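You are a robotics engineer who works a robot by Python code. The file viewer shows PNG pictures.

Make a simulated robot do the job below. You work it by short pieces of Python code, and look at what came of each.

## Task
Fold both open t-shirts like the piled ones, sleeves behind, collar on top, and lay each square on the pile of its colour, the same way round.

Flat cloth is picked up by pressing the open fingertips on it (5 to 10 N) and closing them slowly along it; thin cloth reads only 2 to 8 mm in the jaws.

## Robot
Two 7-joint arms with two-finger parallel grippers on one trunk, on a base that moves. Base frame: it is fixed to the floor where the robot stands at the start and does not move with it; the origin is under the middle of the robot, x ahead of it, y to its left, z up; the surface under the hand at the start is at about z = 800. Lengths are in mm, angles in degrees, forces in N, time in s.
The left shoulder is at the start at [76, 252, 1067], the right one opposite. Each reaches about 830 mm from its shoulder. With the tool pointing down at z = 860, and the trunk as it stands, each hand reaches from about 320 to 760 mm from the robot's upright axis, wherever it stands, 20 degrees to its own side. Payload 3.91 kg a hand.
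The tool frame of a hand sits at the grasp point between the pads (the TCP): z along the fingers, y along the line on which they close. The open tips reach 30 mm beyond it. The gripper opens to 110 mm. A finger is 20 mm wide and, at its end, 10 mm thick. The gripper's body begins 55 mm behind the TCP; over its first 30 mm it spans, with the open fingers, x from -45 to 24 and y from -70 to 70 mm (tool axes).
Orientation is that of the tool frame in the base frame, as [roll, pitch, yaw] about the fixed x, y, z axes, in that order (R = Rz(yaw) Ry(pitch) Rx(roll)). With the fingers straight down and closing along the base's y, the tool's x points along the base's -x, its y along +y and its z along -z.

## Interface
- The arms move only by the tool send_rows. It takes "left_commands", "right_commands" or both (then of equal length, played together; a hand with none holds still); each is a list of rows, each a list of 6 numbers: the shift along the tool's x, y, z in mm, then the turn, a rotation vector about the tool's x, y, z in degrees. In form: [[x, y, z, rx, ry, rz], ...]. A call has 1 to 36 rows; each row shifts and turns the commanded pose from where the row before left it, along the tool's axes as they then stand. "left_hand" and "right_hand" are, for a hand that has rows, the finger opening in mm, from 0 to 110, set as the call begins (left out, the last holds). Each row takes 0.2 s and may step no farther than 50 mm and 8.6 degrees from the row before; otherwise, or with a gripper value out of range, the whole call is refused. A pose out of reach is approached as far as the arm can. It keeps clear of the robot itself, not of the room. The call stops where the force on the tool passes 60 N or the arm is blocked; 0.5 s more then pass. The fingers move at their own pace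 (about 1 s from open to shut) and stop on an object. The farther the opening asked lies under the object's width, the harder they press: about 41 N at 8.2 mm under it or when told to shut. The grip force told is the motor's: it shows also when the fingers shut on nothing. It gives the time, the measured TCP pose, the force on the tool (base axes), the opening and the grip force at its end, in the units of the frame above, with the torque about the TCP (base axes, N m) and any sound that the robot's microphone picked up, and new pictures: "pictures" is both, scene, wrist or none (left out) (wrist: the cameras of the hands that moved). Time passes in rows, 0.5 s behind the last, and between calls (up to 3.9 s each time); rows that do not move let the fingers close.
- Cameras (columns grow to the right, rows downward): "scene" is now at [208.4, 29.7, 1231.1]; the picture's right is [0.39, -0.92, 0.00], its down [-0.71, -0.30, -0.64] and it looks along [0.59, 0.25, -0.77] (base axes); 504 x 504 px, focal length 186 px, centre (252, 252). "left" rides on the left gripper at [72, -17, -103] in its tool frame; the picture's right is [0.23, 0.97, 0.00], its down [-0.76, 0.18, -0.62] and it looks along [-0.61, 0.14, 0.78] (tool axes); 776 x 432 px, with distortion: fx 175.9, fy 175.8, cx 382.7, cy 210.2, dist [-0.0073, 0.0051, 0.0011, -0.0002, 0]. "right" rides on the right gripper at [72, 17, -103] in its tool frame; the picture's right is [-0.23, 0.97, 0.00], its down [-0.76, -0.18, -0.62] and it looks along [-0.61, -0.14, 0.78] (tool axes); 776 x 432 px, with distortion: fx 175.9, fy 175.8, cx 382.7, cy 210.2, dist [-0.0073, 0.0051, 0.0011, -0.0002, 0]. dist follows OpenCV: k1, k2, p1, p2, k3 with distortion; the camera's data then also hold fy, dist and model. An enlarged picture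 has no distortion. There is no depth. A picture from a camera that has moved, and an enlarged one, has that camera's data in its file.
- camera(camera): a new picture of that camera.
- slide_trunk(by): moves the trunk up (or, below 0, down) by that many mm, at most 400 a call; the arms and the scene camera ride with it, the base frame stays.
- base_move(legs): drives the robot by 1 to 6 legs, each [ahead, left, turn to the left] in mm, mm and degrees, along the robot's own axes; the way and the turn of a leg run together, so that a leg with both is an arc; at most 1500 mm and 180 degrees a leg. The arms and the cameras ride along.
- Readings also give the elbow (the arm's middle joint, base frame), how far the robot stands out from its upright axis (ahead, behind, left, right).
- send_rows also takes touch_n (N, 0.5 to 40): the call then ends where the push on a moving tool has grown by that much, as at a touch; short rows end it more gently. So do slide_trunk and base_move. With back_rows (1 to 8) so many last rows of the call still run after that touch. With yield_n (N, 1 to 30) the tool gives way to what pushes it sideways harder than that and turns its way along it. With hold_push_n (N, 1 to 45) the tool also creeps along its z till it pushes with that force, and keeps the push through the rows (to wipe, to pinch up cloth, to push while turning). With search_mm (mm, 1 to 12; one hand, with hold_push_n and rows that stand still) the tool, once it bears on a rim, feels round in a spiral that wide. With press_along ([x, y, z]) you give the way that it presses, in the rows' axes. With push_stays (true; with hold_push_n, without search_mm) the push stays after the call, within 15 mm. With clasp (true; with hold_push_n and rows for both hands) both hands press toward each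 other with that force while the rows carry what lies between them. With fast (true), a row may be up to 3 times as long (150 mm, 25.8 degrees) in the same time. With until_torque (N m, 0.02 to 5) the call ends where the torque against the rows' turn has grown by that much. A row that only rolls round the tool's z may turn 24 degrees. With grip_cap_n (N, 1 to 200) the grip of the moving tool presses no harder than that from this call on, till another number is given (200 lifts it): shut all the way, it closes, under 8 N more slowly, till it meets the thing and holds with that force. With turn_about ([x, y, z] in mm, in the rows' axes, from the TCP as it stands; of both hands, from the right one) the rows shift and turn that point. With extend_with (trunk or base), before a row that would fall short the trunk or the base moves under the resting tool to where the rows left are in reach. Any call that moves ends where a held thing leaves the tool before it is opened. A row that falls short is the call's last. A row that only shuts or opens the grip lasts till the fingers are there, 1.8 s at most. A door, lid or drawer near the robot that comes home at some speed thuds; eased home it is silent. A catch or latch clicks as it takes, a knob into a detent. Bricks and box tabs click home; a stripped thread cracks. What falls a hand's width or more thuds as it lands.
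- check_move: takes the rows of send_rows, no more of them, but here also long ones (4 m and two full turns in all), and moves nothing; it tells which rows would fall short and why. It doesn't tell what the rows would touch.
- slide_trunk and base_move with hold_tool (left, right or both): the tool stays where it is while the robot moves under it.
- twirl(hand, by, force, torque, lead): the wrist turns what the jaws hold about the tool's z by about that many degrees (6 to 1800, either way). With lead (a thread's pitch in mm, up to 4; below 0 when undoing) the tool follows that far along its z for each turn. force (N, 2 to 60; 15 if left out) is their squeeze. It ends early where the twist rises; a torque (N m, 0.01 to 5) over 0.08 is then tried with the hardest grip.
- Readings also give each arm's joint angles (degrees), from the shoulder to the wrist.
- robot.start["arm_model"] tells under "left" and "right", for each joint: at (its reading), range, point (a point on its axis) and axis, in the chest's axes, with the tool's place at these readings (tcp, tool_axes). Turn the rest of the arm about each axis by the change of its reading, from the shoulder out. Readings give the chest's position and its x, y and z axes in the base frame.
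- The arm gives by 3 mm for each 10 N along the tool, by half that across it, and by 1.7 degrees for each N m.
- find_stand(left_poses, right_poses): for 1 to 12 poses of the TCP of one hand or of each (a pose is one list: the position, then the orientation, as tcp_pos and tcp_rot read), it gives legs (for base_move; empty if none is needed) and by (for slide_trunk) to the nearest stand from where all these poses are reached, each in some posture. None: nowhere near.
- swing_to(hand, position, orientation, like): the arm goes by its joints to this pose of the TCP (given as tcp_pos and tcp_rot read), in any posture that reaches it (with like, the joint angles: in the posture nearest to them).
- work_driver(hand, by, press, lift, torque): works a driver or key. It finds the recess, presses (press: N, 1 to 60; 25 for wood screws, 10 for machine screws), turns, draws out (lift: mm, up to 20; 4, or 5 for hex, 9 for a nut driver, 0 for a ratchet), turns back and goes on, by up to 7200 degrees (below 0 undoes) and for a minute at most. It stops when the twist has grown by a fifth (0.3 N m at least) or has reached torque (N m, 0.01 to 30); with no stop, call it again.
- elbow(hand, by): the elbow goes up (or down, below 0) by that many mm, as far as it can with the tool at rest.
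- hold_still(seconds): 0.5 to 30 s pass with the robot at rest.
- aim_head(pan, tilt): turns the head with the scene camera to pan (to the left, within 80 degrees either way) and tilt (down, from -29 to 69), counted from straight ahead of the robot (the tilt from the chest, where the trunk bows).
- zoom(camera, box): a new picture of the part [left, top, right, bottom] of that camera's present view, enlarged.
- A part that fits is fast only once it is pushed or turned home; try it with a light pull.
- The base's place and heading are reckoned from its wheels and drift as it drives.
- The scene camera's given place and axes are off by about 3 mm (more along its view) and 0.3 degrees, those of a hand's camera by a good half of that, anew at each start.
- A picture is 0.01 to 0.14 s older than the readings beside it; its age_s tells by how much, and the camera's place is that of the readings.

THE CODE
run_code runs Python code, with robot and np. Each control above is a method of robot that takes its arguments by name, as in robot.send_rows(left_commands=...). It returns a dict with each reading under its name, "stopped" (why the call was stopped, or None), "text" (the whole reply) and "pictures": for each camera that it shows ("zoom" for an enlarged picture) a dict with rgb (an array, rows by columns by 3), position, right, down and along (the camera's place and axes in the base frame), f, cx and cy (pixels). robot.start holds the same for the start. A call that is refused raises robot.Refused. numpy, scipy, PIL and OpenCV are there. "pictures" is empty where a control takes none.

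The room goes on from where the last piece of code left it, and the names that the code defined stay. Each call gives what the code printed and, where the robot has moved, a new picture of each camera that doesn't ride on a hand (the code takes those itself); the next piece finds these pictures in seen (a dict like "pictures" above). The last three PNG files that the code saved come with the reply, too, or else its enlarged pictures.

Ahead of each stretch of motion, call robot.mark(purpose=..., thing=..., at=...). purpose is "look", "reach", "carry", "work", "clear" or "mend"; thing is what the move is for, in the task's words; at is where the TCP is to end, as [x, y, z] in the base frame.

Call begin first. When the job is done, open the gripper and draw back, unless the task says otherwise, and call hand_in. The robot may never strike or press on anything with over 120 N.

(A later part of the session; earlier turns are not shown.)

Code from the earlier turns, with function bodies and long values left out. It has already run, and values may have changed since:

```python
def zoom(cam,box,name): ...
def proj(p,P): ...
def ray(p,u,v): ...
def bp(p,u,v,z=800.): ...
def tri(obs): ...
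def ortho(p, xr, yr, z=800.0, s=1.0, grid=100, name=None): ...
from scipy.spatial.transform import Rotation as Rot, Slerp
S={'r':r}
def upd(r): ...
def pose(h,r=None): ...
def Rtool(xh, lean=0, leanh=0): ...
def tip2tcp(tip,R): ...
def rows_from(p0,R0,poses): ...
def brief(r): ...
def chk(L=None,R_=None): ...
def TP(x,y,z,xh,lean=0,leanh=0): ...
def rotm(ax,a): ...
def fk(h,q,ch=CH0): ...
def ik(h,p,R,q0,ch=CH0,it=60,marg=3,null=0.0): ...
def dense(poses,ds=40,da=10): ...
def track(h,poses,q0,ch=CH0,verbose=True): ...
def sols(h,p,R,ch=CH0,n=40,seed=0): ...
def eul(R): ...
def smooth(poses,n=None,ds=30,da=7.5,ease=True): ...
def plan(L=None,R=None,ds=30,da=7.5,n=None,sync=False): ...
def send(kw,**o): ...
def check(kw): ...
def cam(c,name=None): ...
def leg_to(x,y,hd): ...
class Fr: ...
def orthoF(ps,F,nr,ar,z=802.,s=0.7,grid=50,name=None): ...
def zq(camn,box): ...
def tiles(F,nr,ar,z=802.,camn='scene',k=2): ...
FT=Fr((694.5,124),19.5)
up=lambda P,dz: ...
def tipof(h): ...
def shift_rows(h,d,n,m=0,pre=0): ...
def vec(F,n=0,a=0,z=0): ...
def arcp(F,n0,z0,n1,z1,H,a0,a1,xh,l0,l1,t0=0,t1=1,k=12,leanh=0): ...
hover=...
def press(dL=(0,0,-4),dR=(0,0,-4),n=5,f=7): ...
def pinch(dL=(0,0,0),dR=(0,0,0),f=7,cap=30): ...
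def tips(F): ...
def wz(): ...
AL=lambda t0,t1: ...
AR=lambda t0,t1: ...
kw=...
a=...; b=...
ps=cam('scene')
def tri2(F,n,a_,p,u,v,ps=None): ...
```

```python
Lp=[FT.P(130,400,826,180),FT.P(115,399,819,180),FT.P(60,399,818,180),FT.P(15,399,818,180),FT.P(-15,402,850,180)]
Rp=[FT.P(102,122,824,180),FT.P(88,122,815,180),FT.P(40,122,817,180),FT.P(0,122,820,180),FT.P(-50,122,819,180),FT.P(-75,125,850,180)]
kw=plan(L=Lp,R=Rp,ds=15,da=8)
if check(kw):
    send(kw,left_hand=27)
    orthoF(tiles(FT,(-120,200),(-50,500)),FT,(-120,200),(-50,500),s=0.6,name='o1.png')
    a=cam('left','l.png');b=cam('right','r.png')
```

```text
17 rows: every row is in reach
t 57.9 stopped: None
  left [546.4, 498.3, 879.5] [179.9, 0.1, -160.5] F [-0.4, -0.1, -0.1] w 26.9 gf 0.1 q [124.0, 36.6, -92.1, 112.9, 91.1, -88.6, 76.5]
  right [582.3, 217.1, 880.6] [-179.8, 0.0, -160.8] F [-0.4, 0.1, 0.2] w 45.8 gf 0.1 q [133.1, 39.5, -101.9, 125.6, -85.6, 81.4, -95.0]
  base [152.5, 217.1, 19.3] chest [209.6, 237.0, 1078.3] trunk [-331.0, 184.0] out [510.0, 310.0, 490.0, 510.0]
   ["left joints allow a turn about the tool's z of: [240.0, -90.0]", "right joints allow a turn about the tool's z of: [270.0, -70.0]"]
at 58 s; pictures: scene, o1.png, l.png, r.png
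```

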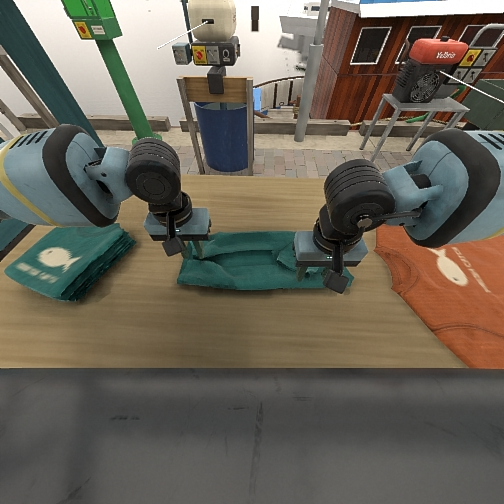

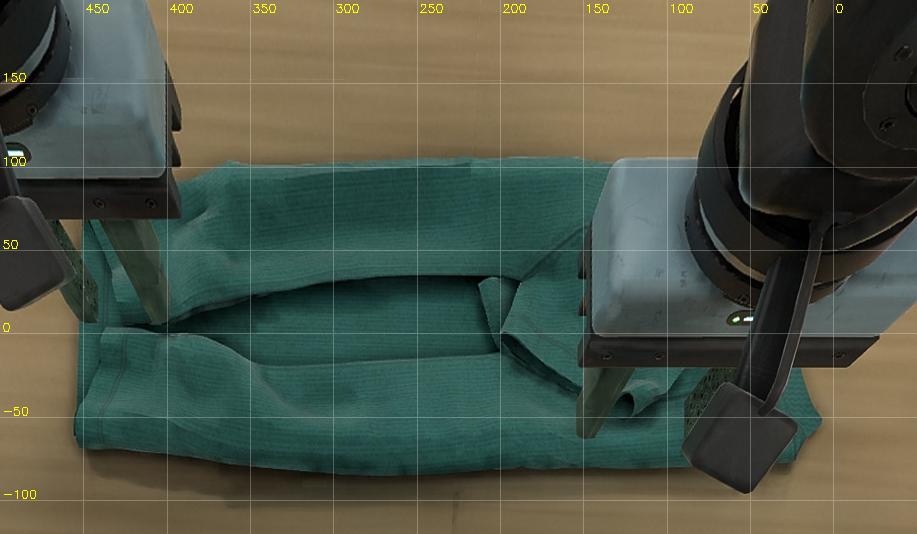

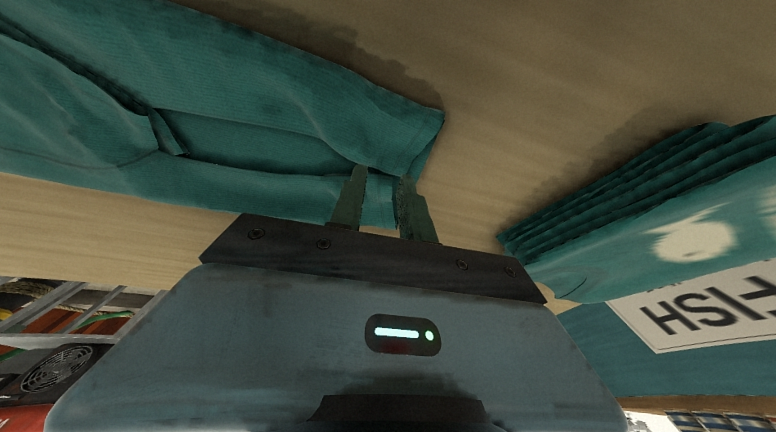

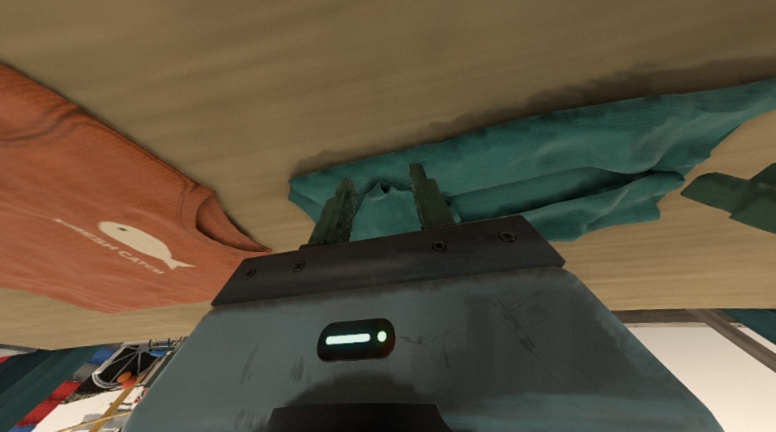

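```python
def P2(F,n,a_,z,xh,ln=0,la=0):
    """ln: body leans toward +n, then la: toward +a"""
    R=Rot.from_rotvec(-np.r_[F.n,0]*np.radians(la))*Rtool(xh+F.hd,ln,F.hd)
    return tip2tcp(F.w(n,a_,z),R),R
def arca(F,n0,n1,a0,a1,z0,z1,H,xh,ln,la0,la1,t0=0,t1=1,k=14):
    out=[]
    for t in np.linspace(t0,t1,k+1)[1:]:
        c=(1-np.cos(np.pi*t))/2
        out.append(P2(F,n0+(n1-n0)*c,a0+(a1-a0)*c,z0+(z1-z0)*t+H*np.sin(np.pi*t),xh,ln,la0+(la1-la0)*t))
    return out
print(FT.l(S['r']['robot x, y, heading']))
def chk2(L,R):
    t=robot.check_move(left_commands=rows_from(*pose('left'),L),right_commands=rows_from(*pose('right'),R))['text'];print(t)
for (lnL,lnR,xr,la1) in((-20,10,180,-25),(-25,0,180,-20),(-25,0,0,-20),(-30,-5,180,-20)):
    L=[P2(FT,-48,420,860,180,lnL),P2(FT,-48,420,860,180,lnL),P2(FT,-48,420,806,180,lnL)]+arca(FT,-48,-48,402,85,806,835,125,180,lnL,0,la1,k=6)
    R=[P2(FT,60,250,880,90 if xr==0 else 180,lnR),P2(FT,52,420,860,xr,lnR),P2(FT,52,420,803,xr,lnR)]+arca(FT,52,52,402,85,803,835,125,xr,lnR,0,la1,k=6)
    print(lnL,lnR,xr,la1);chk2(L,R)
```

```text
[-479.83  268.68]
-20 10 180 -25
left hand would fall short: row 7, 8, 9 (row 7: the arm would meet the robot's body; short by 19.0 mm and 1.0 degrees; no clear posture reaches the last pose from here; it does with the base 0.0 mm ahead and -100.0 to the left and the trunk moved by 150.0; with extend_with the robot looks for a place from which the rows are in reach)
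right hand would fall short: row 2, 3, 4 (row 2: the arm would meet the robot's body; short by 51.0 mm and 0.0 degrees; another posture of the arm reaches the last pose; with extend_with the robot looks for a place from which the rows are in reach)
-25 0 180 -20
left hand would fall short: row 7, 8, 9 (row 7: the arm would meet the robot's body; short by 10.0 mm and 0.0 degrees; no clear posture reaches the last pose from here; it does with the base 0.0 mm ahead and -100.0 to the left and the trunk moved by 150.0; with extend_with the robot looks for a place from which the rows are in reach)
right hand would fall short: row 2, 3 (row 2: the arm would meet the robot's body; short by 29.0 mm and 0.0 degrees; another posture of the arm reaches the last pose; with extend_with the robot looks for a place from which the rows are in reach)
-25 0 0 -20
left hand would fall short: row 7, 8, 9 (row 7: the arm would meet the robot's body; short by 10.0 mm and 0.0 degrees; no clear posture reaches the last pose from here; it does with the base 0.0 mm ahead and -100.0 to the left and the trunk moved by 150.0; with extend_with the robot looks for a place from which the rows are in reach)
right hand would fall short: row 2, 3 (row 2: the arm would meet the robot's body; short by 21.0 mm and 11.0 degrees; another posture of the arm reaches the last pose; with extend_with the robot looks for a place from which the rows are in reach)
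-30 -5 180 -20
left hand would fall short: row 7, 8, 9 (row 7: the arm would meet the robot's body; short by 10.0 mm and 0.0 degrees; no clear posture reaches the last pose from here; it does with the base 0.0 mm ahead and -100.0 to the left and the trunk moved by 150.0; with extend_with the robot looks for a place from which the rows are in reach)
right hand would fall short: row 2, 3 (row 2: the arm would meet the robot's body; short by 21.0 mm and 0.0 degrees; another posture of the arm reaches the last pose; with extend_with the robot looks for a place from which the rows are in reach)
at 58 s; pictures: scene
```

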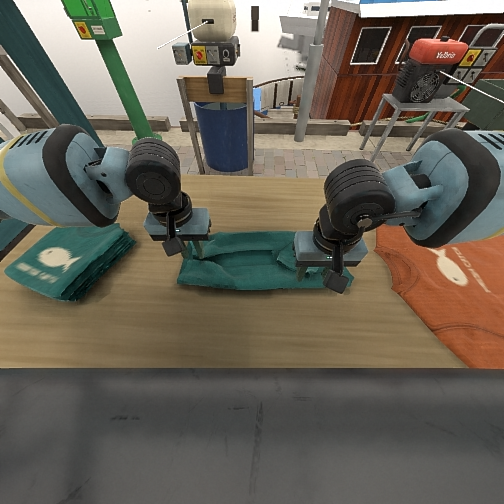

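```python
def rel(P,stand):
    """pose P as seen from stand (x,y,heading), re-expressed for the robot where it is now"""
    bx,by,bh=S['r']['robot x, y, heading'];Rz=Rot.from_euler('z',bh-stand[2],degrees=True)
    return Rz.apply(P[0]-[stand[0],stand[1],0])+[bx,by,0],Rz*P[1]
import re
def chks(L,R,stand,full=False):
    kw={}
    if L: kw['left_commands']=rows_from(*pose('left'),[rel(p,stand) for p in L])
    if R: kw['right_commands']=rows_from(*pose('right'),[rel(p,stand) for p in R])
    try: t=robot.check_move(**kw)['text']
    except robot.Refused as e: return 'refused '+str(e)
    if full: return t
    return ' | '.join(re.sub(r'degrees;.*','',l).replace('hand would fall short','').replace(' (1 is at the shoulder)','') for l in t.split('\n'))
def hemfold(lnL,lnR,la1,xl=180,xr=180):
    L=[P2(FT,-48,420,860,xl,lnL),P2(FT,-48,420,806,xl,lnL)]+arca(FT,-48,-48,402,85,806,835,125,xl,lnL,0,la1,k=6)
    R=[P2(FT,52,420,860,xr,lnR),P2(FT,52,420,803,xr,lnR)]+arca(FT,52,52,402,85,803,835,125,xr,lnR,0,la1,k=6)
    return L,R
for phi,n0 in((0,-470),(15,-475),(25,-485)):
    ac=243+n0*np.tan(np.radians(phi))
    for da in(-30,0,30):
        print(phi,n0,round(ac+da),chks(*hemfold(-25,0,-10),(*FT.w(n0,ac+da),19.5+phi)))
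```

```text
0 -470 213 right : row 1, 2, 3 (row 1: the arm would meet the robot's body; short by 72.0 mm and 0.0 
0 -470 243 left : row 7, 8 (row 7: the arm would meet the robot's body; short by 22.0 mm and 1.0  | right : row 1, 2, 3 (row 1: the arm would meet the robot's body; short by 44.0 mm and 0.0 
0 -470 273 left : row 7, 8 (row 7: the arm would meet the robot's body; short by 58.0 mm and 2.0  | right : row 1, 2 (row 1: the arm would meet the robot's body; short by 15.0 mm and 0.0 
15 -475 86 right : row 1, 2, 3, 4 (row 1: the arm would meet the robot's body; short by 83.0 mm and 3.0 
15 -475 116 right : row 1, 2, 3 (row 1: the arm would meet the robot's body; short by 55.0 mm and 2.0 
15 -475 146 left : row 8 (row 8: the arm would meet the robot's body; short by 31.0 mm and 1.0  | right : row 1, 2, 3 (row 1: the arm would meet the robot's body; short by 26.0 mm and 1.0 
25 -485 -13 right : row 1, 2, 3, 4 (row 1: the arm would meet the robot's body; short by 109.0 mm and 7.0 
25 -485 17 right : row 1, 2, 3, 4 (row 1: the arm would meet the robot's body; short by 81.0 mm and 5.0 
25 -485 47 right : row 1, 2, 3 (row 1: the arm would meet the robot's body; short by 53.0 mm and 4.0
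at 58 s; pictures: scene
```

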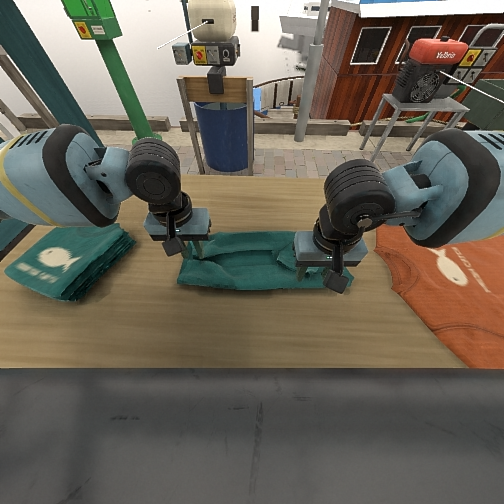

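```python
lnL,lnR=-28,8
L=[P2(FT,-50,420,860,180,lnL),P2(FT,-50,420,806,180,lnL)]+arca(FT,-50,-50,402,200,806,835,125,180,lnL,0,0,0,.5,k=3)
R=[P2(FT,52,420,860,180,lnR),P2(FT,52,420,803,180,lnR)]+arca(FT,52,52,402,200,803,835,125,180,lnR,0,0,0,.5,k=3)
for ac in(290,310,330): print(ac,chks(L,R,(*FT.w(-478,ac),19.5)))
for la in(0,-15,-25):
  L=arca(FT,-50,-50,287,80,806,835,125,180,lnL,0,la,.5,1,k=3)+[P2(FT,-50,20,835,180,lnL,0)]
  R=arca(FT,52,52,287,80,803,835,125,180,lnR,0,la,.5,1,k=3)+[P2(FT,52,20,835,180,lnR,0)]
  for ac in(120,150,180): print(la,ac,chks(L,R,(*FT.w(-478,ac),19.5)))
```

```text
290 right : row 1, 2 (row 1: the arm would meet the robot's body; short by 16.0 mm and 0.0 
310 every row is in reach
330 every row is in reach
0 120 every row is in reach
0 150 every row is in reach
0 180 every row is in reach
-15 120 every row is in reach
-15 150 every row is in reach
-15 180 every row is in reach
-25 120 every row is in reach
-25 150 every row is in reach
-25 180 left : row 3, 4 (row 3: the arm would meet the robot's body; short by 50.0 mm and 3.0
at 58 s; pictures: scene
```

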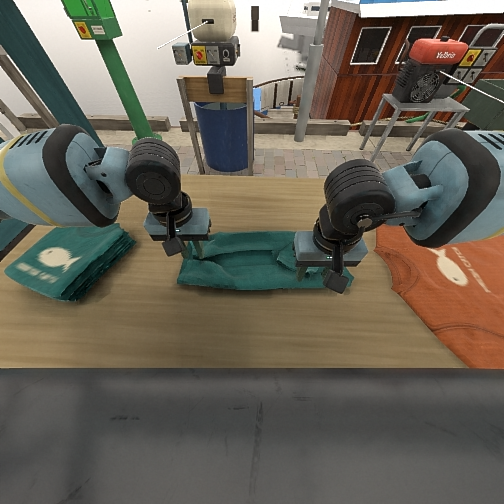

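```python
robot.mark(purpose='reach',thing='teal t-shirt, both hem corners',at=FT.w(52,420,850).tolist())
r=upd(robot.base_move(legs=[[0,50,0]]));print(FT.l(r['robot x, y, heading']),r['robot x, y, heading'])
gL=P2(FT,-50,418,828,180,lnL);gR=P2(FT,52,412,825,180,lnR)
kw=plan(L=[P2(FT,-52,425,856,180,lnL),gL],R=[P2(FT,30,220,870,180,4),P2(FT,54,340,862,180,lnR),P2(FT,52,405,845,180,lnR),gR],ds=35)
# let the left hand finish early so that the right one finds its place free
n=len(kw['right_commands']);kw['left_commands']=plan(L=[P2(FT,-52,425,856,180,lnL),gL],n=n-3)['left_commands']+[[0]*6]*3
if check(kw):
    send(kw,left_hand=40,right_hand=40)
    hover(FT,z=808);a=cam('left','l.png');b=cam('right','r.png')
```

```text
[-477.35  317.34] [138.6, 263.8, 19.2]
12 rows: every row is in reach
t 62.1 stopped: None
  left [494.4, 496.7, 854.6] [179.9, 28.1, -160.6] F [-0.5, -0.3, 0.1] w 40.2 gf 0.1 q [122.5, 31.7, -100.6, 136.4, 55.9, -90.6, 106.9]
  right [609.5, 530.9, 854.2] [179.9, -8.2, -160.3] F [-0.4, 0.0, -0.3] w 39.9 gf 0.0 q [123.5, -10.0, -98.8, 54.3, -76.0, 87.2, -117.2]
  base [138.5, 263.9, 19.2] chest [193.0, 284.0, 1078.9] trunk [-331.0, 183.0] out [610.0, 310.0, 470.0, 320.0]
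   ["left joints allow a turn about the tool's z of: [310.0, -80.0]", "right joints allow a turn about the tool's z of: [190.0, -50.0]"]
left [-50.08 418.14] 828.1362343261412
right [ 51.42 411.97] 824.5067582982172
at 62 s; pictures: scene, o1.png, l.png, r.png
```

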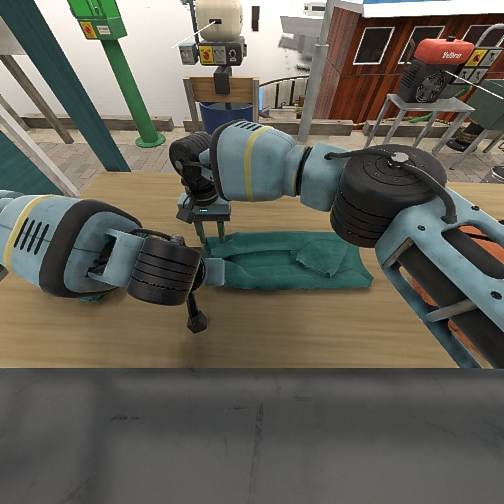

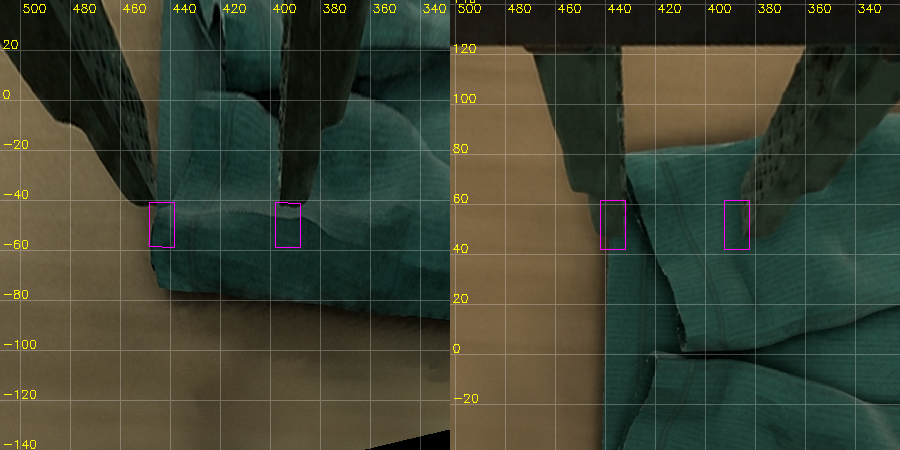

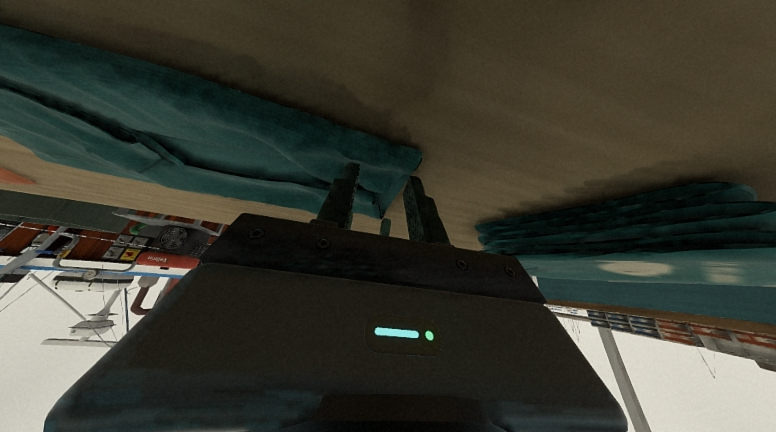

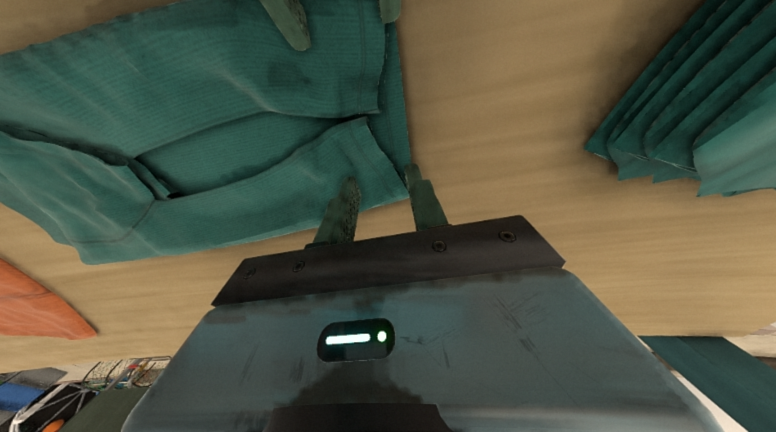

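```python
r=upd(robot.send_rows(left_commands=shift_rows('left',vec(FT,-2,-7,-14),3,5),right_commands=shift_rows('right',vec(FT,4,-12,-14),3,5),hold_push_n=7));brief(r);tips(FT)
if min(r['left_wrist_force'][2],r['right_wrist_force'][2])>4:
    robot.mark(purpose='work',thing='teal t-shirt, pinch both hem corners',at=FT.w(56,385,835).tolist())
    pinch(vec(FT,0,-12,0),vec(FT,0,-12,0))
tips(FT);wz();
```

```text
t 63.9 stopped: None
  left [498.4, 491.0, 834.3] [179.8, 28.3, -160.6] F [-1.9, 0.5, 7.5] w 40.2 gf 0.0 q [119.8, 30.1, -102.4, 134.5, 52.2, -90.1, 107.5]
  right [616.0, 521.1, 832.8] [179.7, -7.9, -160.2] F [-0.1, 2.0, 7.1] w 39.9 gf 0.0 q [121.7, -8.1, -99.8, 55.9, -77.4, 85.1, -117.7]
  base [138.5, 263.9, 19.2] chest [192.2, 283.9, 1078.7] trunk [-331.0, 183.0] out [620.0, 310.0, 460.0, 310.0]
   ["left joints allow a turn about the tool's z of: [320.0, -90.0]", "right joints allow a turn about the tool's z of: [270.0, -50.0]"]
left [-48.12 411.49] 807.9
right [ 54.43 400.66] 803.1
t 65.9 stopped: None
  left [503.2, 479.9, 834.3] [180.0, 28.1, -160.6] F [-0.7, 1.1, 6.9] w 5.9 gf 24.2 q [119.4, 28.0, -101.7, 133.1, 52.7, -90.6, 107.9]
  right [619.8, 510.1, 832.5] [-179.9, -7.9, -160.3] F [-0.7, 0.1, 8.7] w 2.4 gf 25.4 q [121.9, -6.1, -100.0, 58.4, -77.7, 85.2, -117.2]
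  base [138.5, 263.9, 19.2] chest [192.2, 283.8, 1078.8] trunk [-331.0, 183.0] out [620.0, 310.0, 450.0, 310.0]
   ["left joints allow a turn about the tool's z of: [270.0, -90.0]", "right joints allow a turn about the tool's z of: [290.0, -50.0]"]
left [-47.4  399.32] 807.8
right [ 54.34 388.82] 802.8
at 66 s; pictures: scene, w.png
```

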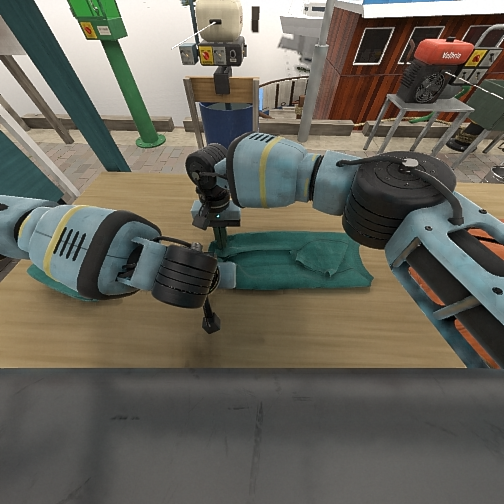

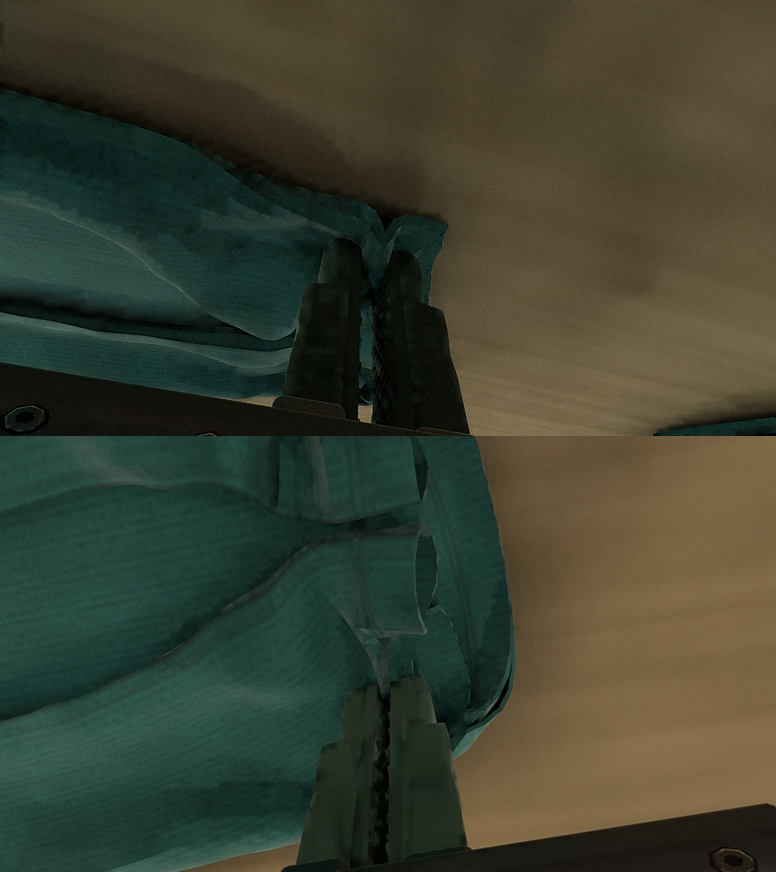

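```python
robot.mark(purpose='work',thing='teal t-shirt, fold the hem up to the collar',at=FT.w(62,75,865).tolist())
def upa(F,n0,n1,a0,a1,z0,z1,xh,ln,la0=0,la1=0,k=8):
    return [P2(F,n0+(n1-n0)*t,a0+(a1-a0)*(1-np.cos(t*1.1))/(1-np.cos(1.1)),z0+(z1-z0)*np.sin(t*1.1)/np.sin(1.1),xh,ln,la0+(la1-la0)*t) for t in np.linspace(0,1,k+1)[1:]]
kw=plan(L=upa(FT,-47,-50,399,318,808,932,180,lnL,0,-5),R=upa(FT,54,60,389,308,803,930,180,lnR,0,-5),ds=17)
if check(kw):
    send(kw);tips(FT)
    a=cam('left','l.png');b=cam('right','r.png');zoom('scene',[170,170,400,320],'z1.png')
```

```text
12 rows: every row is in reach
t 68.7 stopped: None
  left [529.8, 400.0, 954.9] [174.6, 27.9, -163.1] F [-0.2, 0.1, -0.4] w 5.9 gf 23.6 q [134.9, 10.5, -90.8, 120.5, 76.9, -98.5, 107.6]
  right [653.5, 431.9, 956.1] [175.0, -8.2, -160.0] F [-0.8, -0.1, -0.2] w 2.4 gf 25.1 q [131.4, 11.3, -91.4, 74.2, -71.6, 92.3, -117.0]
  base [138.5, 264.0, 19.2] chest [193.1, 284.1, 1079.2] trunk [-331.0, 183.0] out [620.0, 310.0, 340.0, 350.0]
   ["left joints allow a turn about the tool's z of: [280.0, -70.0]", "right joints allow a turn about the tool's z of: [310.0, -50.0]"]
left [-49.03 317.33] 928.5
right [ 59.85 306.5 ] 926.5
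z1.png (504, 504, 3) {'position': array([ 334.7,  333.5, 1226.3]), 'right': array([ 0.33, -0.94,  0.  ]), 'down': array([-0.77, -0.27, -0.57]), 'along': array([ 0.54,  0.19, -0.82]), 'f': 407.6, 'cx': 179.7, 'cy': 267.3, 'age_s': 0.054}
at 69 s; pictures: scene, l.png, r.png, z1.png
```

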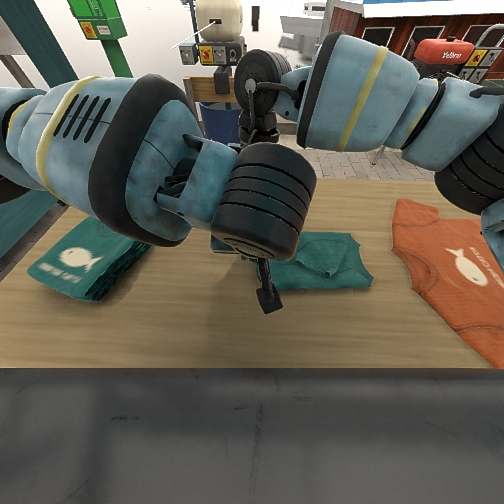

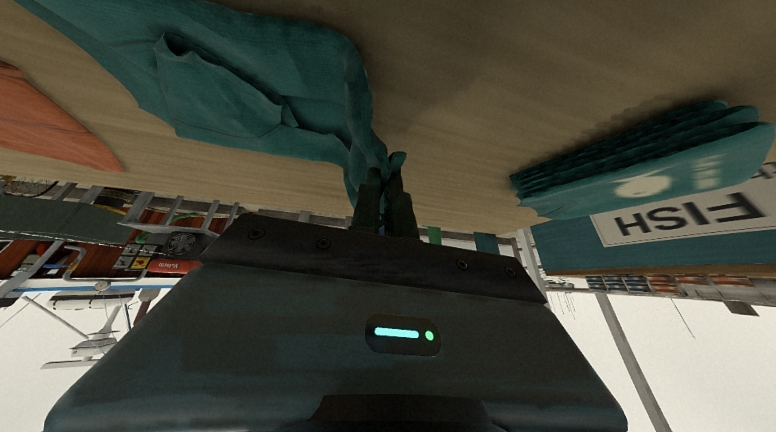

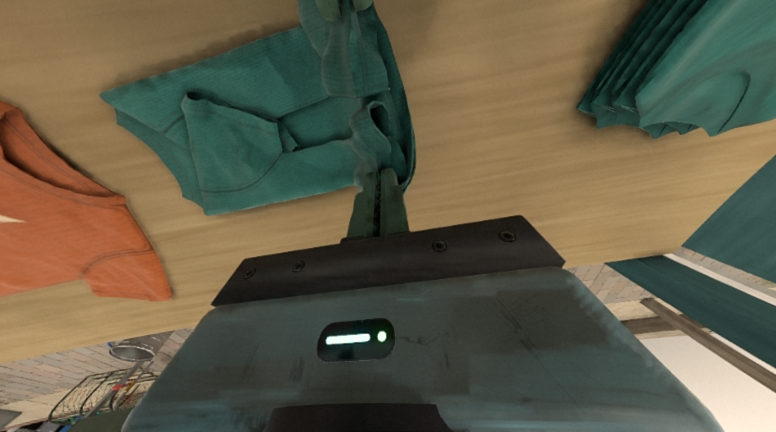

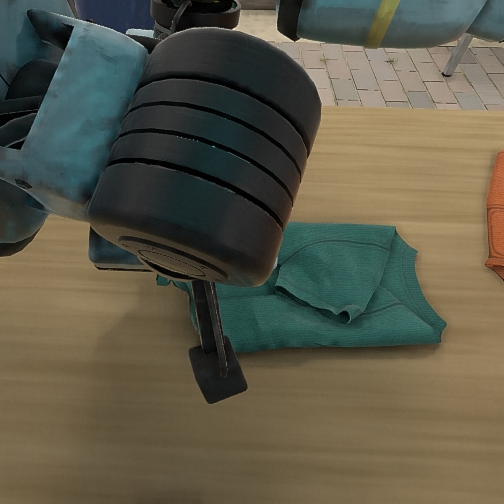

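```python
r=upd(robot.base_move(legs=[[0,-140,0]]));brief(r);tips(FT);print(FT.l(r['robot x, y, heading']))
a=cam('left','l.png');b=cam('right','r.png')
orthoF(tiles(FT,(-120,130),(-30,300),camn='right'),FT,(-130,150),(-50,350),z=806,s=0.5,name='o1.png');
```

```text
t 70.9 stopped: None
  left [575.0, 268.6, 954.8] [174.6, 27.9, -163.2] F [-0.2, 0.1, 0.0] w 5.9 gf 23.6 q [134.9, 10.5, -90.8, 120.6, 76.9, -98.5, 107.6]
  right [698.3, 300.5, 955.8] [175.0, -8.1, -160.0] F [-0.4, 0.1, -0.1] w 2.4 gf 25.3 q [131.4, 11.3, -91.4, 74.2, -71.6, 92.2, -117.0]
  base [182.5, 131.6, 19.3] chest [237.9, 152.7, 1079.0] trunk [-332.0, 183.0] out [620.0, 310.0, 350.0, 350.0]
left [-50.28 178.36] 928.4
right [ 58.27 167.69] 926.2
[-480.1   178.07]
at 71 s; pictures: scene, l.png, r.png, o1.png
```

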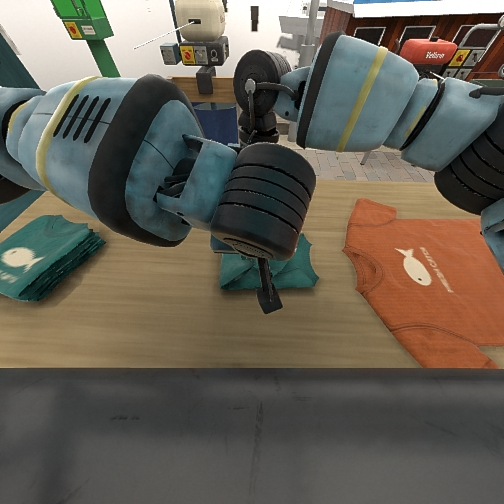

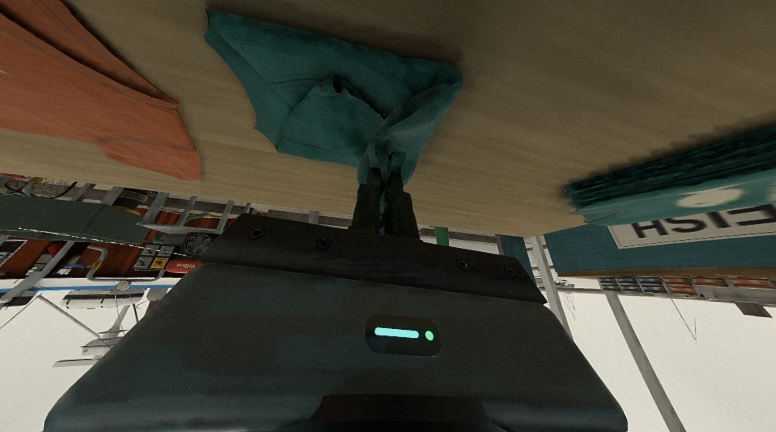

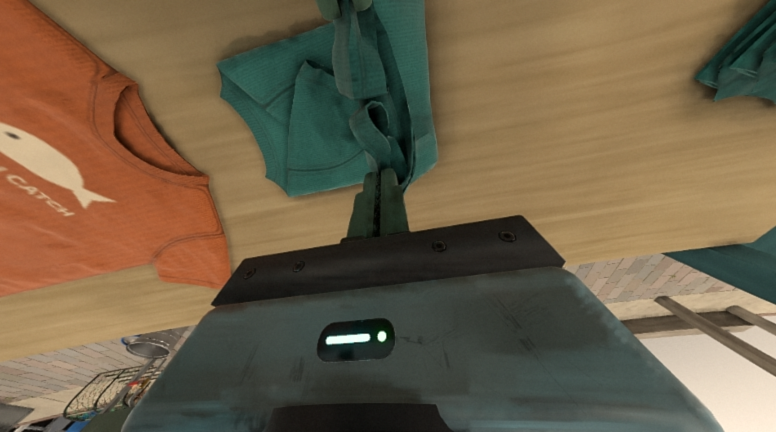

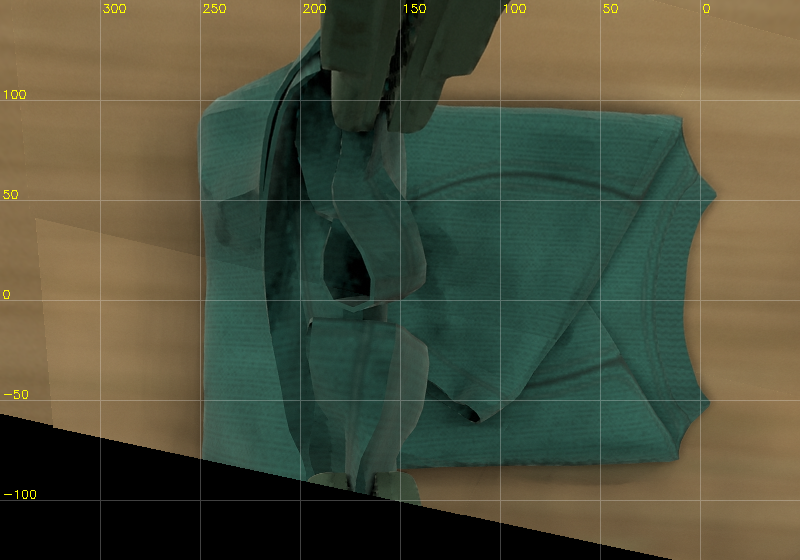

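```python
def dna(F,n0,n1,a0,a1,z0,z1,xh,ln,la0=0,la1=0,k=8):
    return [P2(F,n0+(n1-n0)*t,a1+(a0-a1)*(1-np.cos((1-t)*1.1))/(1-np.cos(1.1)),z1+(z0-z1)*np.sin((1-t)*1.1)/np.sin(1.1),xh,ln,la0+(la1-la0)*t) for t in np.linspace(0,1,k+1)[1:]]
kw=plan(L=dna(FT,-50,-52,178,95,928,836,180,lnL,-5,-16),R=dna(FT,58,62,168,85,926,834,180,lnR,-5,-22),ds=16)
if check(kw):
    send(kw);tips(FT)
    a=cam('left','l.png');b=cam('right','r.png')
    orthoF(tiles(FT,(-120,130),(-30,300),camn='right'),FT,(-130,150),(-50,350),z=812,s=0.5,name='o1.png');
```

```text
11 rows: every row is in reach
t 73.8 stopped: None
  left [603.4, 183.7, 861.0] [161.9, 27.0, -168.8] F [0.3, 0.3, 0.2] w 5.9 gf 23.1 q [127.4, -12.0, -102.7, 98.2, 72.1, -99.5, 106.5]
  right [732.9, 214.7, 861.2] [157.7, -7.5, -157.6] F [-0.5, -0.2, 0.3] w 2.4 gf 25.3 q [116.3, 32.7, -88.2, 87.2, -74.5, 76.0, -129.9]
  base [182.6, 131.3, 19.3] chest [237.8, 151.8, 1082.0] trunk [-332.0, 183.0] out [630.0, 310.0, 320.0, 470.0]
   ["left joints allow a turn about the tool's z of: [30.0, -70.0]", "right joints allow a turn about the tool's z of: [330.0, -40.0]"]
left [-51.79  94.04] 835.6
right [62.28 83.87] 833.7
at 74 s; pictures: scene, l.png, r.png, o1.png
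```

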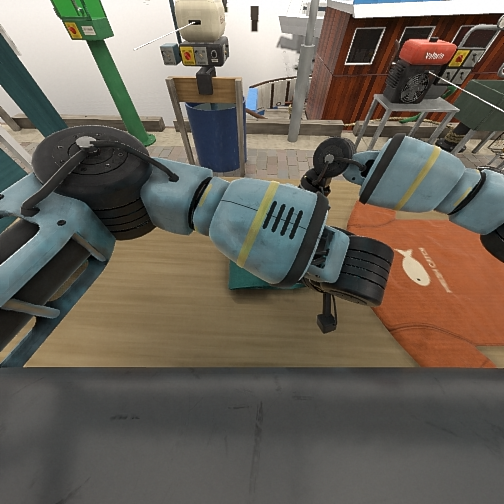

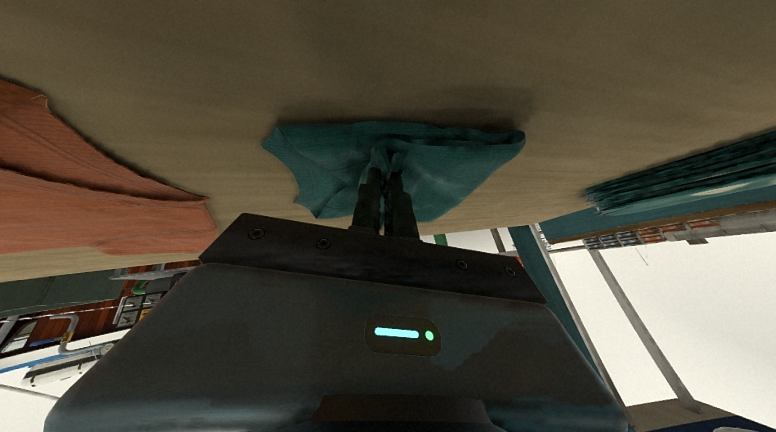

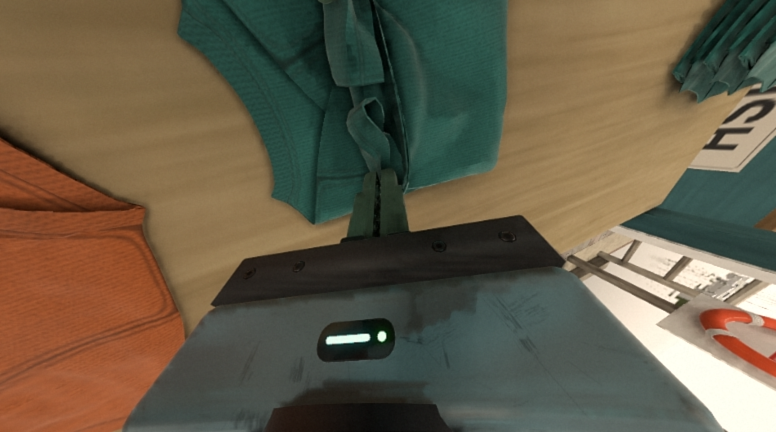

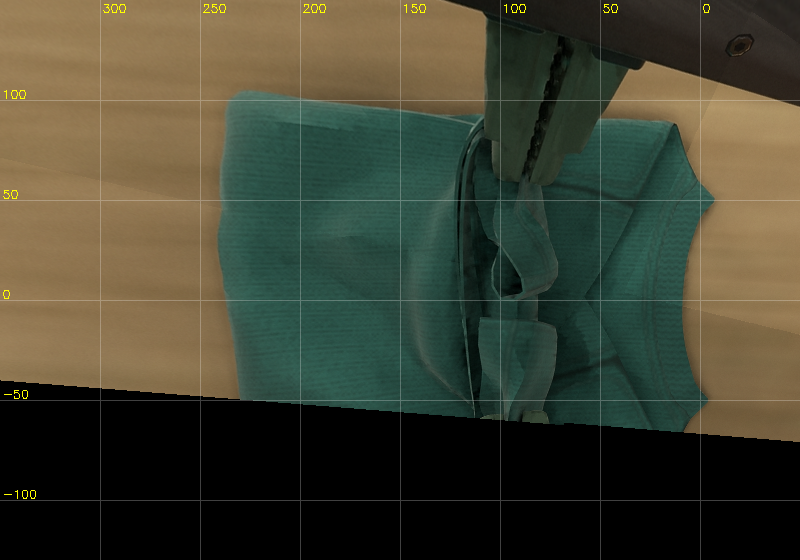

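```python
kw=plan(L=[P2(FT,-52,88,831,180,lnL,-16)],R=[P2(FT,62,70,829,180,lnR,-24)],n=4);send(kw)
robot.mark(purpose='work',thing='teal t-shirt, let go and stroke the hem flat',at=FT.w(55,15,858).tolist())
r=upd(robot.send_rows(left_commands=shift_rows('left',vec(FT,0,-5,5),3,0),right_commands=shift_rows('right',vec(FT,0,-5,5),3,0),left_hand=24,right_hand=24))
kw=plan(L=[P2(FT,-50,78,862,180,lnL,-12),P2(FT,-44,115,875,180,lnL,-5),P2(FT,-40,150,862,180,lnL,0)],R=[P2(FT,60,60,860,180,lnR,-18),P2(FT,55,100,873,180,lnR,-8),P2(FT,52,140,860,180,lnR,0)],ds=22,da=6)
if check(kw):
    send(kw);tips(FT)
    a=cam('left','l.png');b=cam('right','r.png')
    orthoF(tiles(FT,(-120,130),(-30,300),camn='right'),FT,(-130,150),(-50,350),z=820,s=0.5,name='o1.png');
```

```text
t 74.9 stopped: None
  left [605.6, 177.6, 856.5] [161.9, 26.5, -168.8] F [-0.1, 0.5, 0.6] w 5.9 gf 22.7 q [126.8, -13.0, -102.8, 96.6, 72.0, -99.2, 105.9]
  right [736.9, 200.8, 856.3] [156.1, -7.4, -157.3] F [-0.8, -0.2, 0.0] w 2.4 gf 24.5 q [115.1, 35.2, -87.5, 88.0, -73.9, 75.3, -132.3]
  base [182.6, 131.3, 19.3] chest [237.8, 151.6, 1082.0] trunk [-332.0, 183.0] out [630.0, 310.0, 320.0, 490.0]
   ["left joints allow a turn about the tool's z of: [10.0, -70.0]", "right joints allow a turn about the tool's z of: [330.0, -40.0]"]
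8 rows: every row is in reach
t 78.2 stopped: None
  left [594.2, 247.8, 888.7] [-179.7, 28.3, -160.6] F [-0.4, 0.0, 0.1] w 23.8 gf 0.1 q [126.6, 8.6, -96.2, 118.2, 64.9, -92.6, 110.5]
  right [700.1, 274.1, 889.3] [179.6, -7.9, -160.4] F [0.1, -0.2, -0.3] w 24.5 gf 0.1 q [126.3, 13.9, -95.1, 79.4, -77.7, 89.9, -115.5]
  base [182.6, 131.2, 19.3] chest [238.4, 151.7, 1079.0] trunk [-332.0, 183.0] out [610.0, 310.0, 340.0, 370.0]
   ["left joints allow a turn about the tool's z of: [290.0, -70.0]", "right joints allow a turn about the tool's z of: [310.0, -50.0]"]
left [-39. 150.] 862.3
right [ 51.26 139.82] 859.6
at 78 s; pictures: scene, l.png, r.png, o1.png
```

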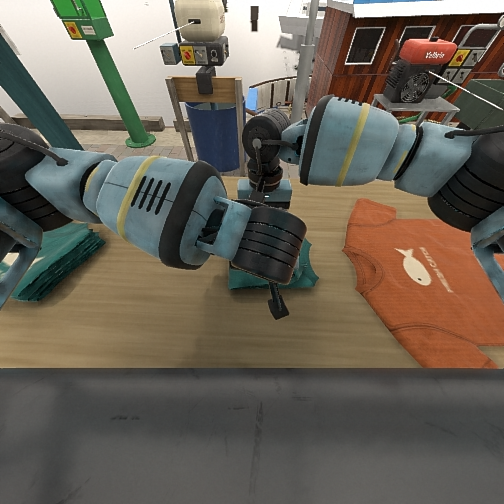

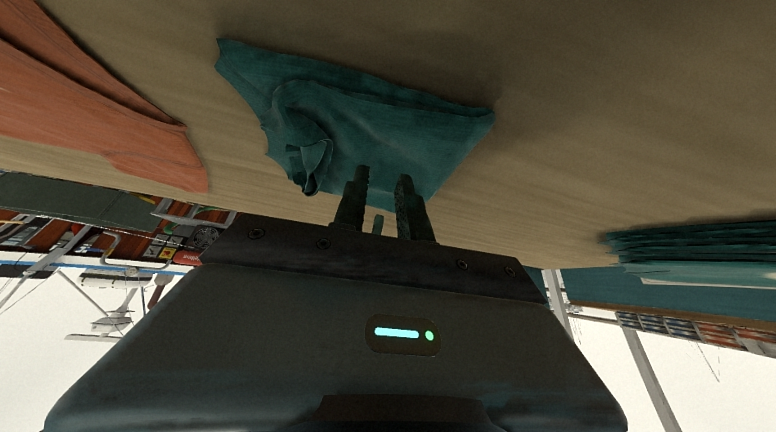

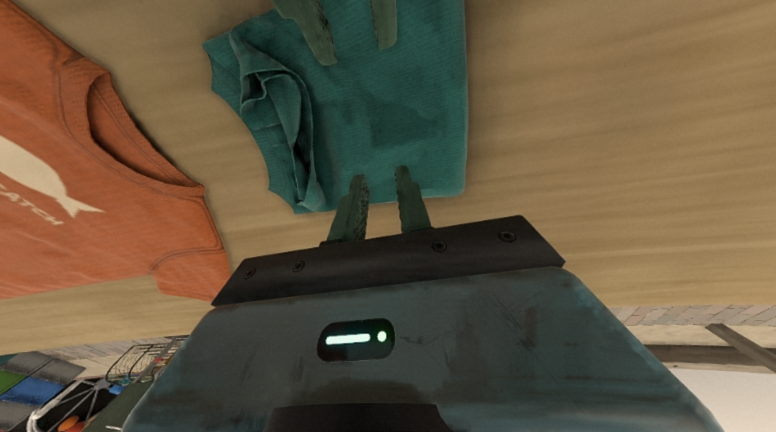

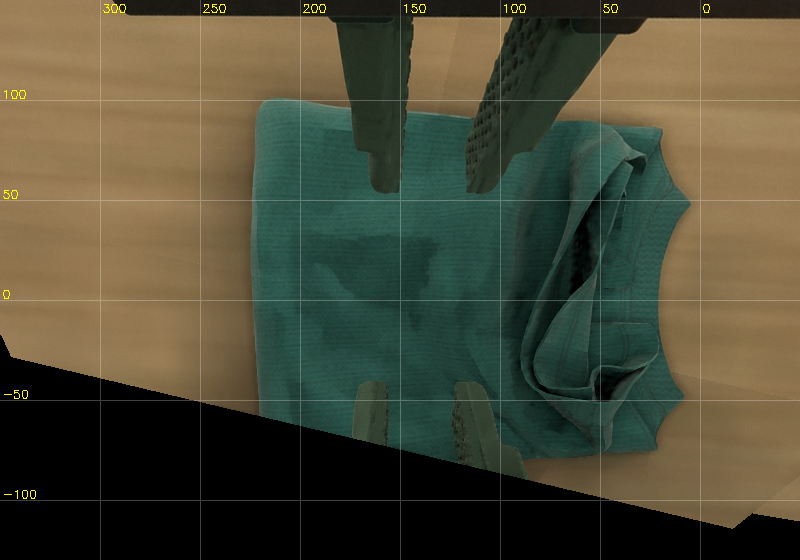

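```python
Lp=[P2(FT,-34,135,840,180,lnL),P2(FT,-32,115,833,180,lnL),P2(FT,-32,60,831,180,lnL),P2(FT,-34,22,828,180,lnL),P2(FT,-36,20,850,180,lnL)]
Rp=[P2(FT,48,125,836,180,lnR),P2(FT,48,105,829,180,lnR),P2(FT,48,50,827,180,lnR),P2(FT,48,12,824,180,lnR),P2(FT,50,10,846,180,lnR)]
Lp=[P2(FT,-42,135,840,180,lnL),P2(FT,-42,115,833,180,lnL),P2(FT,-42,60,831,180,lnL),P2(FT,-42,22,828,180,lnL),P2(FT,-42,20,852,180,lnL)]
kw=plan(L=Lp,R=Rp,ds=14)
if check(kw):
    send(kw);tips(FT)
    a=cam('left','l.png');b=cam('right','r.png')
    orthoF(tiles(FT,(-120,130),(-30,300),camn='right'),FT,(-130,150),(-50,350),z=815,s=0.5,name='o1.png');
```

```text
14 rows: every row is in reach
t 81.5 stopped: None
  left [634.7, 124.1, 878.3] [-180.0, 27.8, -160.6] F [-0.3, -0.2, -0.1] w 23.8 gf 0.1 q [124.2, -13.6, -95.4, 93.0, 65.3, -92.3, 107.4]
  right [742.9, 151.6, 876.2] [-179.9, -7.9, -160.4] F [-0.2, -0.2, -0.3] w 24.5 gf 0.0 q [126.5, 32.8, -97.2, 90.7, -79.6, 89.6, -123.3]
  base [182.6, 131.3, 19.3] chest [238.7, 152.0, 1078.4] trunk [-332.0, 183.0] out [620.0, 310.0, 320.0, 480.0]
   ["left joints allow a turn about the tool's z of: [10.0, -80.0]", "right joints allow a turn about the tool's z of: [310.0, -50.0]"]
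left [-42.35  20.03] 851.8
right [50.71  9.8 ] 846.5
at 82 s; pictures: scene, l.png, r.png, o1.png
```

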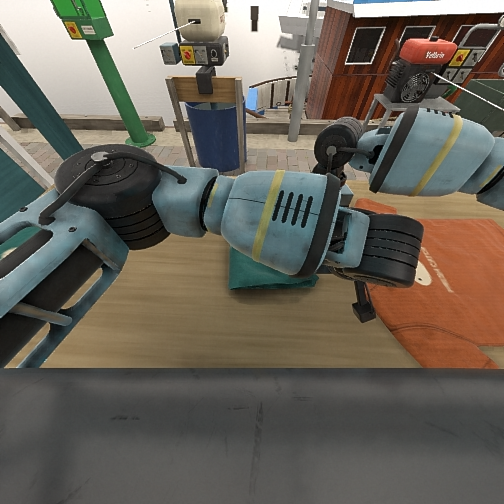

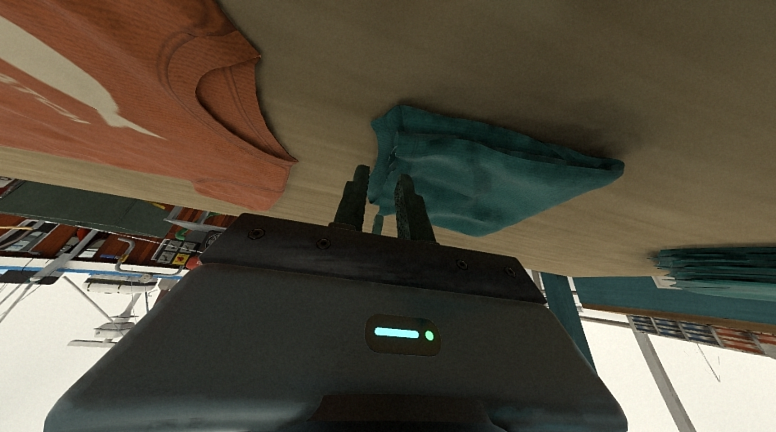

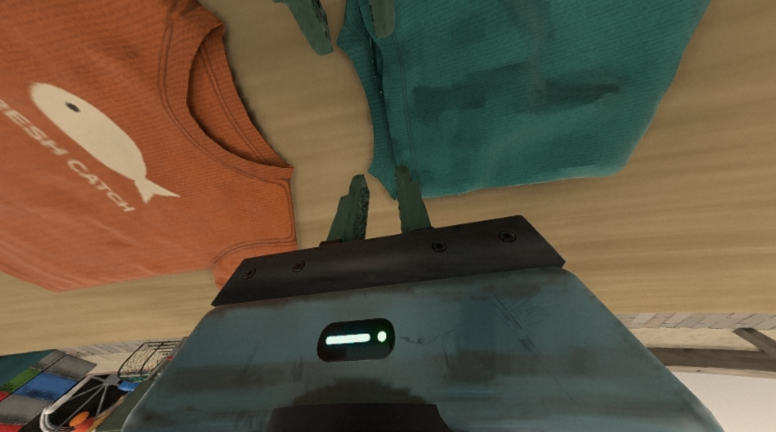

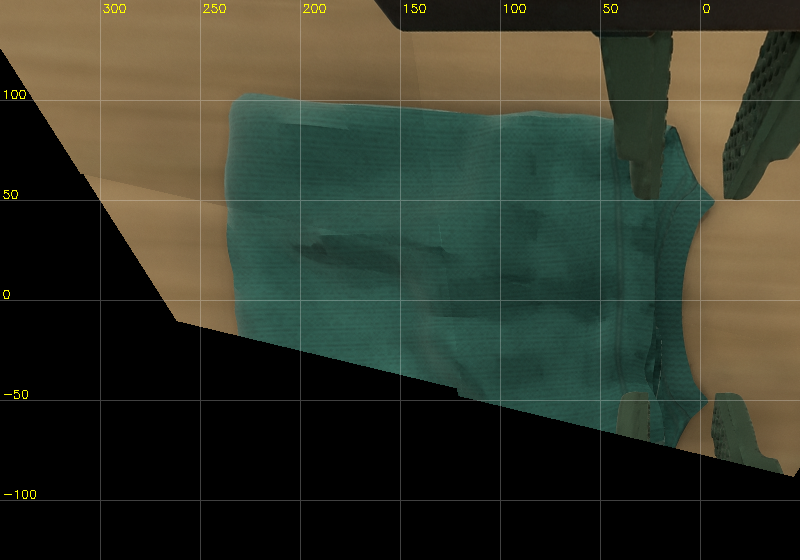

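```python
lnL,lnR=-20,10
robot.mark(purpose='reach',thing='folded teal t-shirt, corners of the folded end',at=FT.w(72,210,865).tolist())
gL=P2(FT,-56,218,838,180,lnL,5);gR=P2(FT,72,210,836,180,lnR,5)
kw=plan(L=[P2(FT,-50,110,868,180,-24,2),P2(FT,-56,205,855,180,lnL,5),gL],R=[P2(FT,62,100,866,180,9,2),P2(FT,72,197,853,180,lnR,5),gR],ds=30)
if check(kw):
    send(kw,left_hand=46,right_hand=46)
    r=upd(robot.aim_head(pan=45,tilt=48));pL=r['pictures']['scene']
    hover(FT,z=812);a=cam('left','l.png');b=cam('right','r.png')
```

```text
10 rows: every row is in reach
t 83.9 stopped: None
  left [558.1, 310.0, 866.4] [-174.8, 19.9, -158.7] F [-0.5, 0.0, 0.2] w 45.8 gf 0.0 q [121.0, 24.8, -93.9, 128.2, 66.2, -87.6, 105.7]
  right [696.0, 350.9, 864.4] [-174.9, -10.0, -161.2] F [-0.4, 0.0, 0.0] w 46.5 gf 0.0 q [124.1, -5.4, -98.3, 53.7, -77.3, 94.0, -121.6]
  base [182.6, 131.3, 19.3] chest [238.4, 152.0, 1079.2] trunk [-332.0, 183.0] out [640.0, 310.0, 420.0, 310.0]
   ["left joints allow a turn about the tool's z of: [290.0, -80.0]", "right joints allow a turn about the tool's z of: [300.0, -50.0]"]
left [-56.15 218.17] 838.4030323653834
right [ 71.98 210.35] 835.072731093948
at 85 s; pictures: scene, o1.png, l.png, r.png
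```

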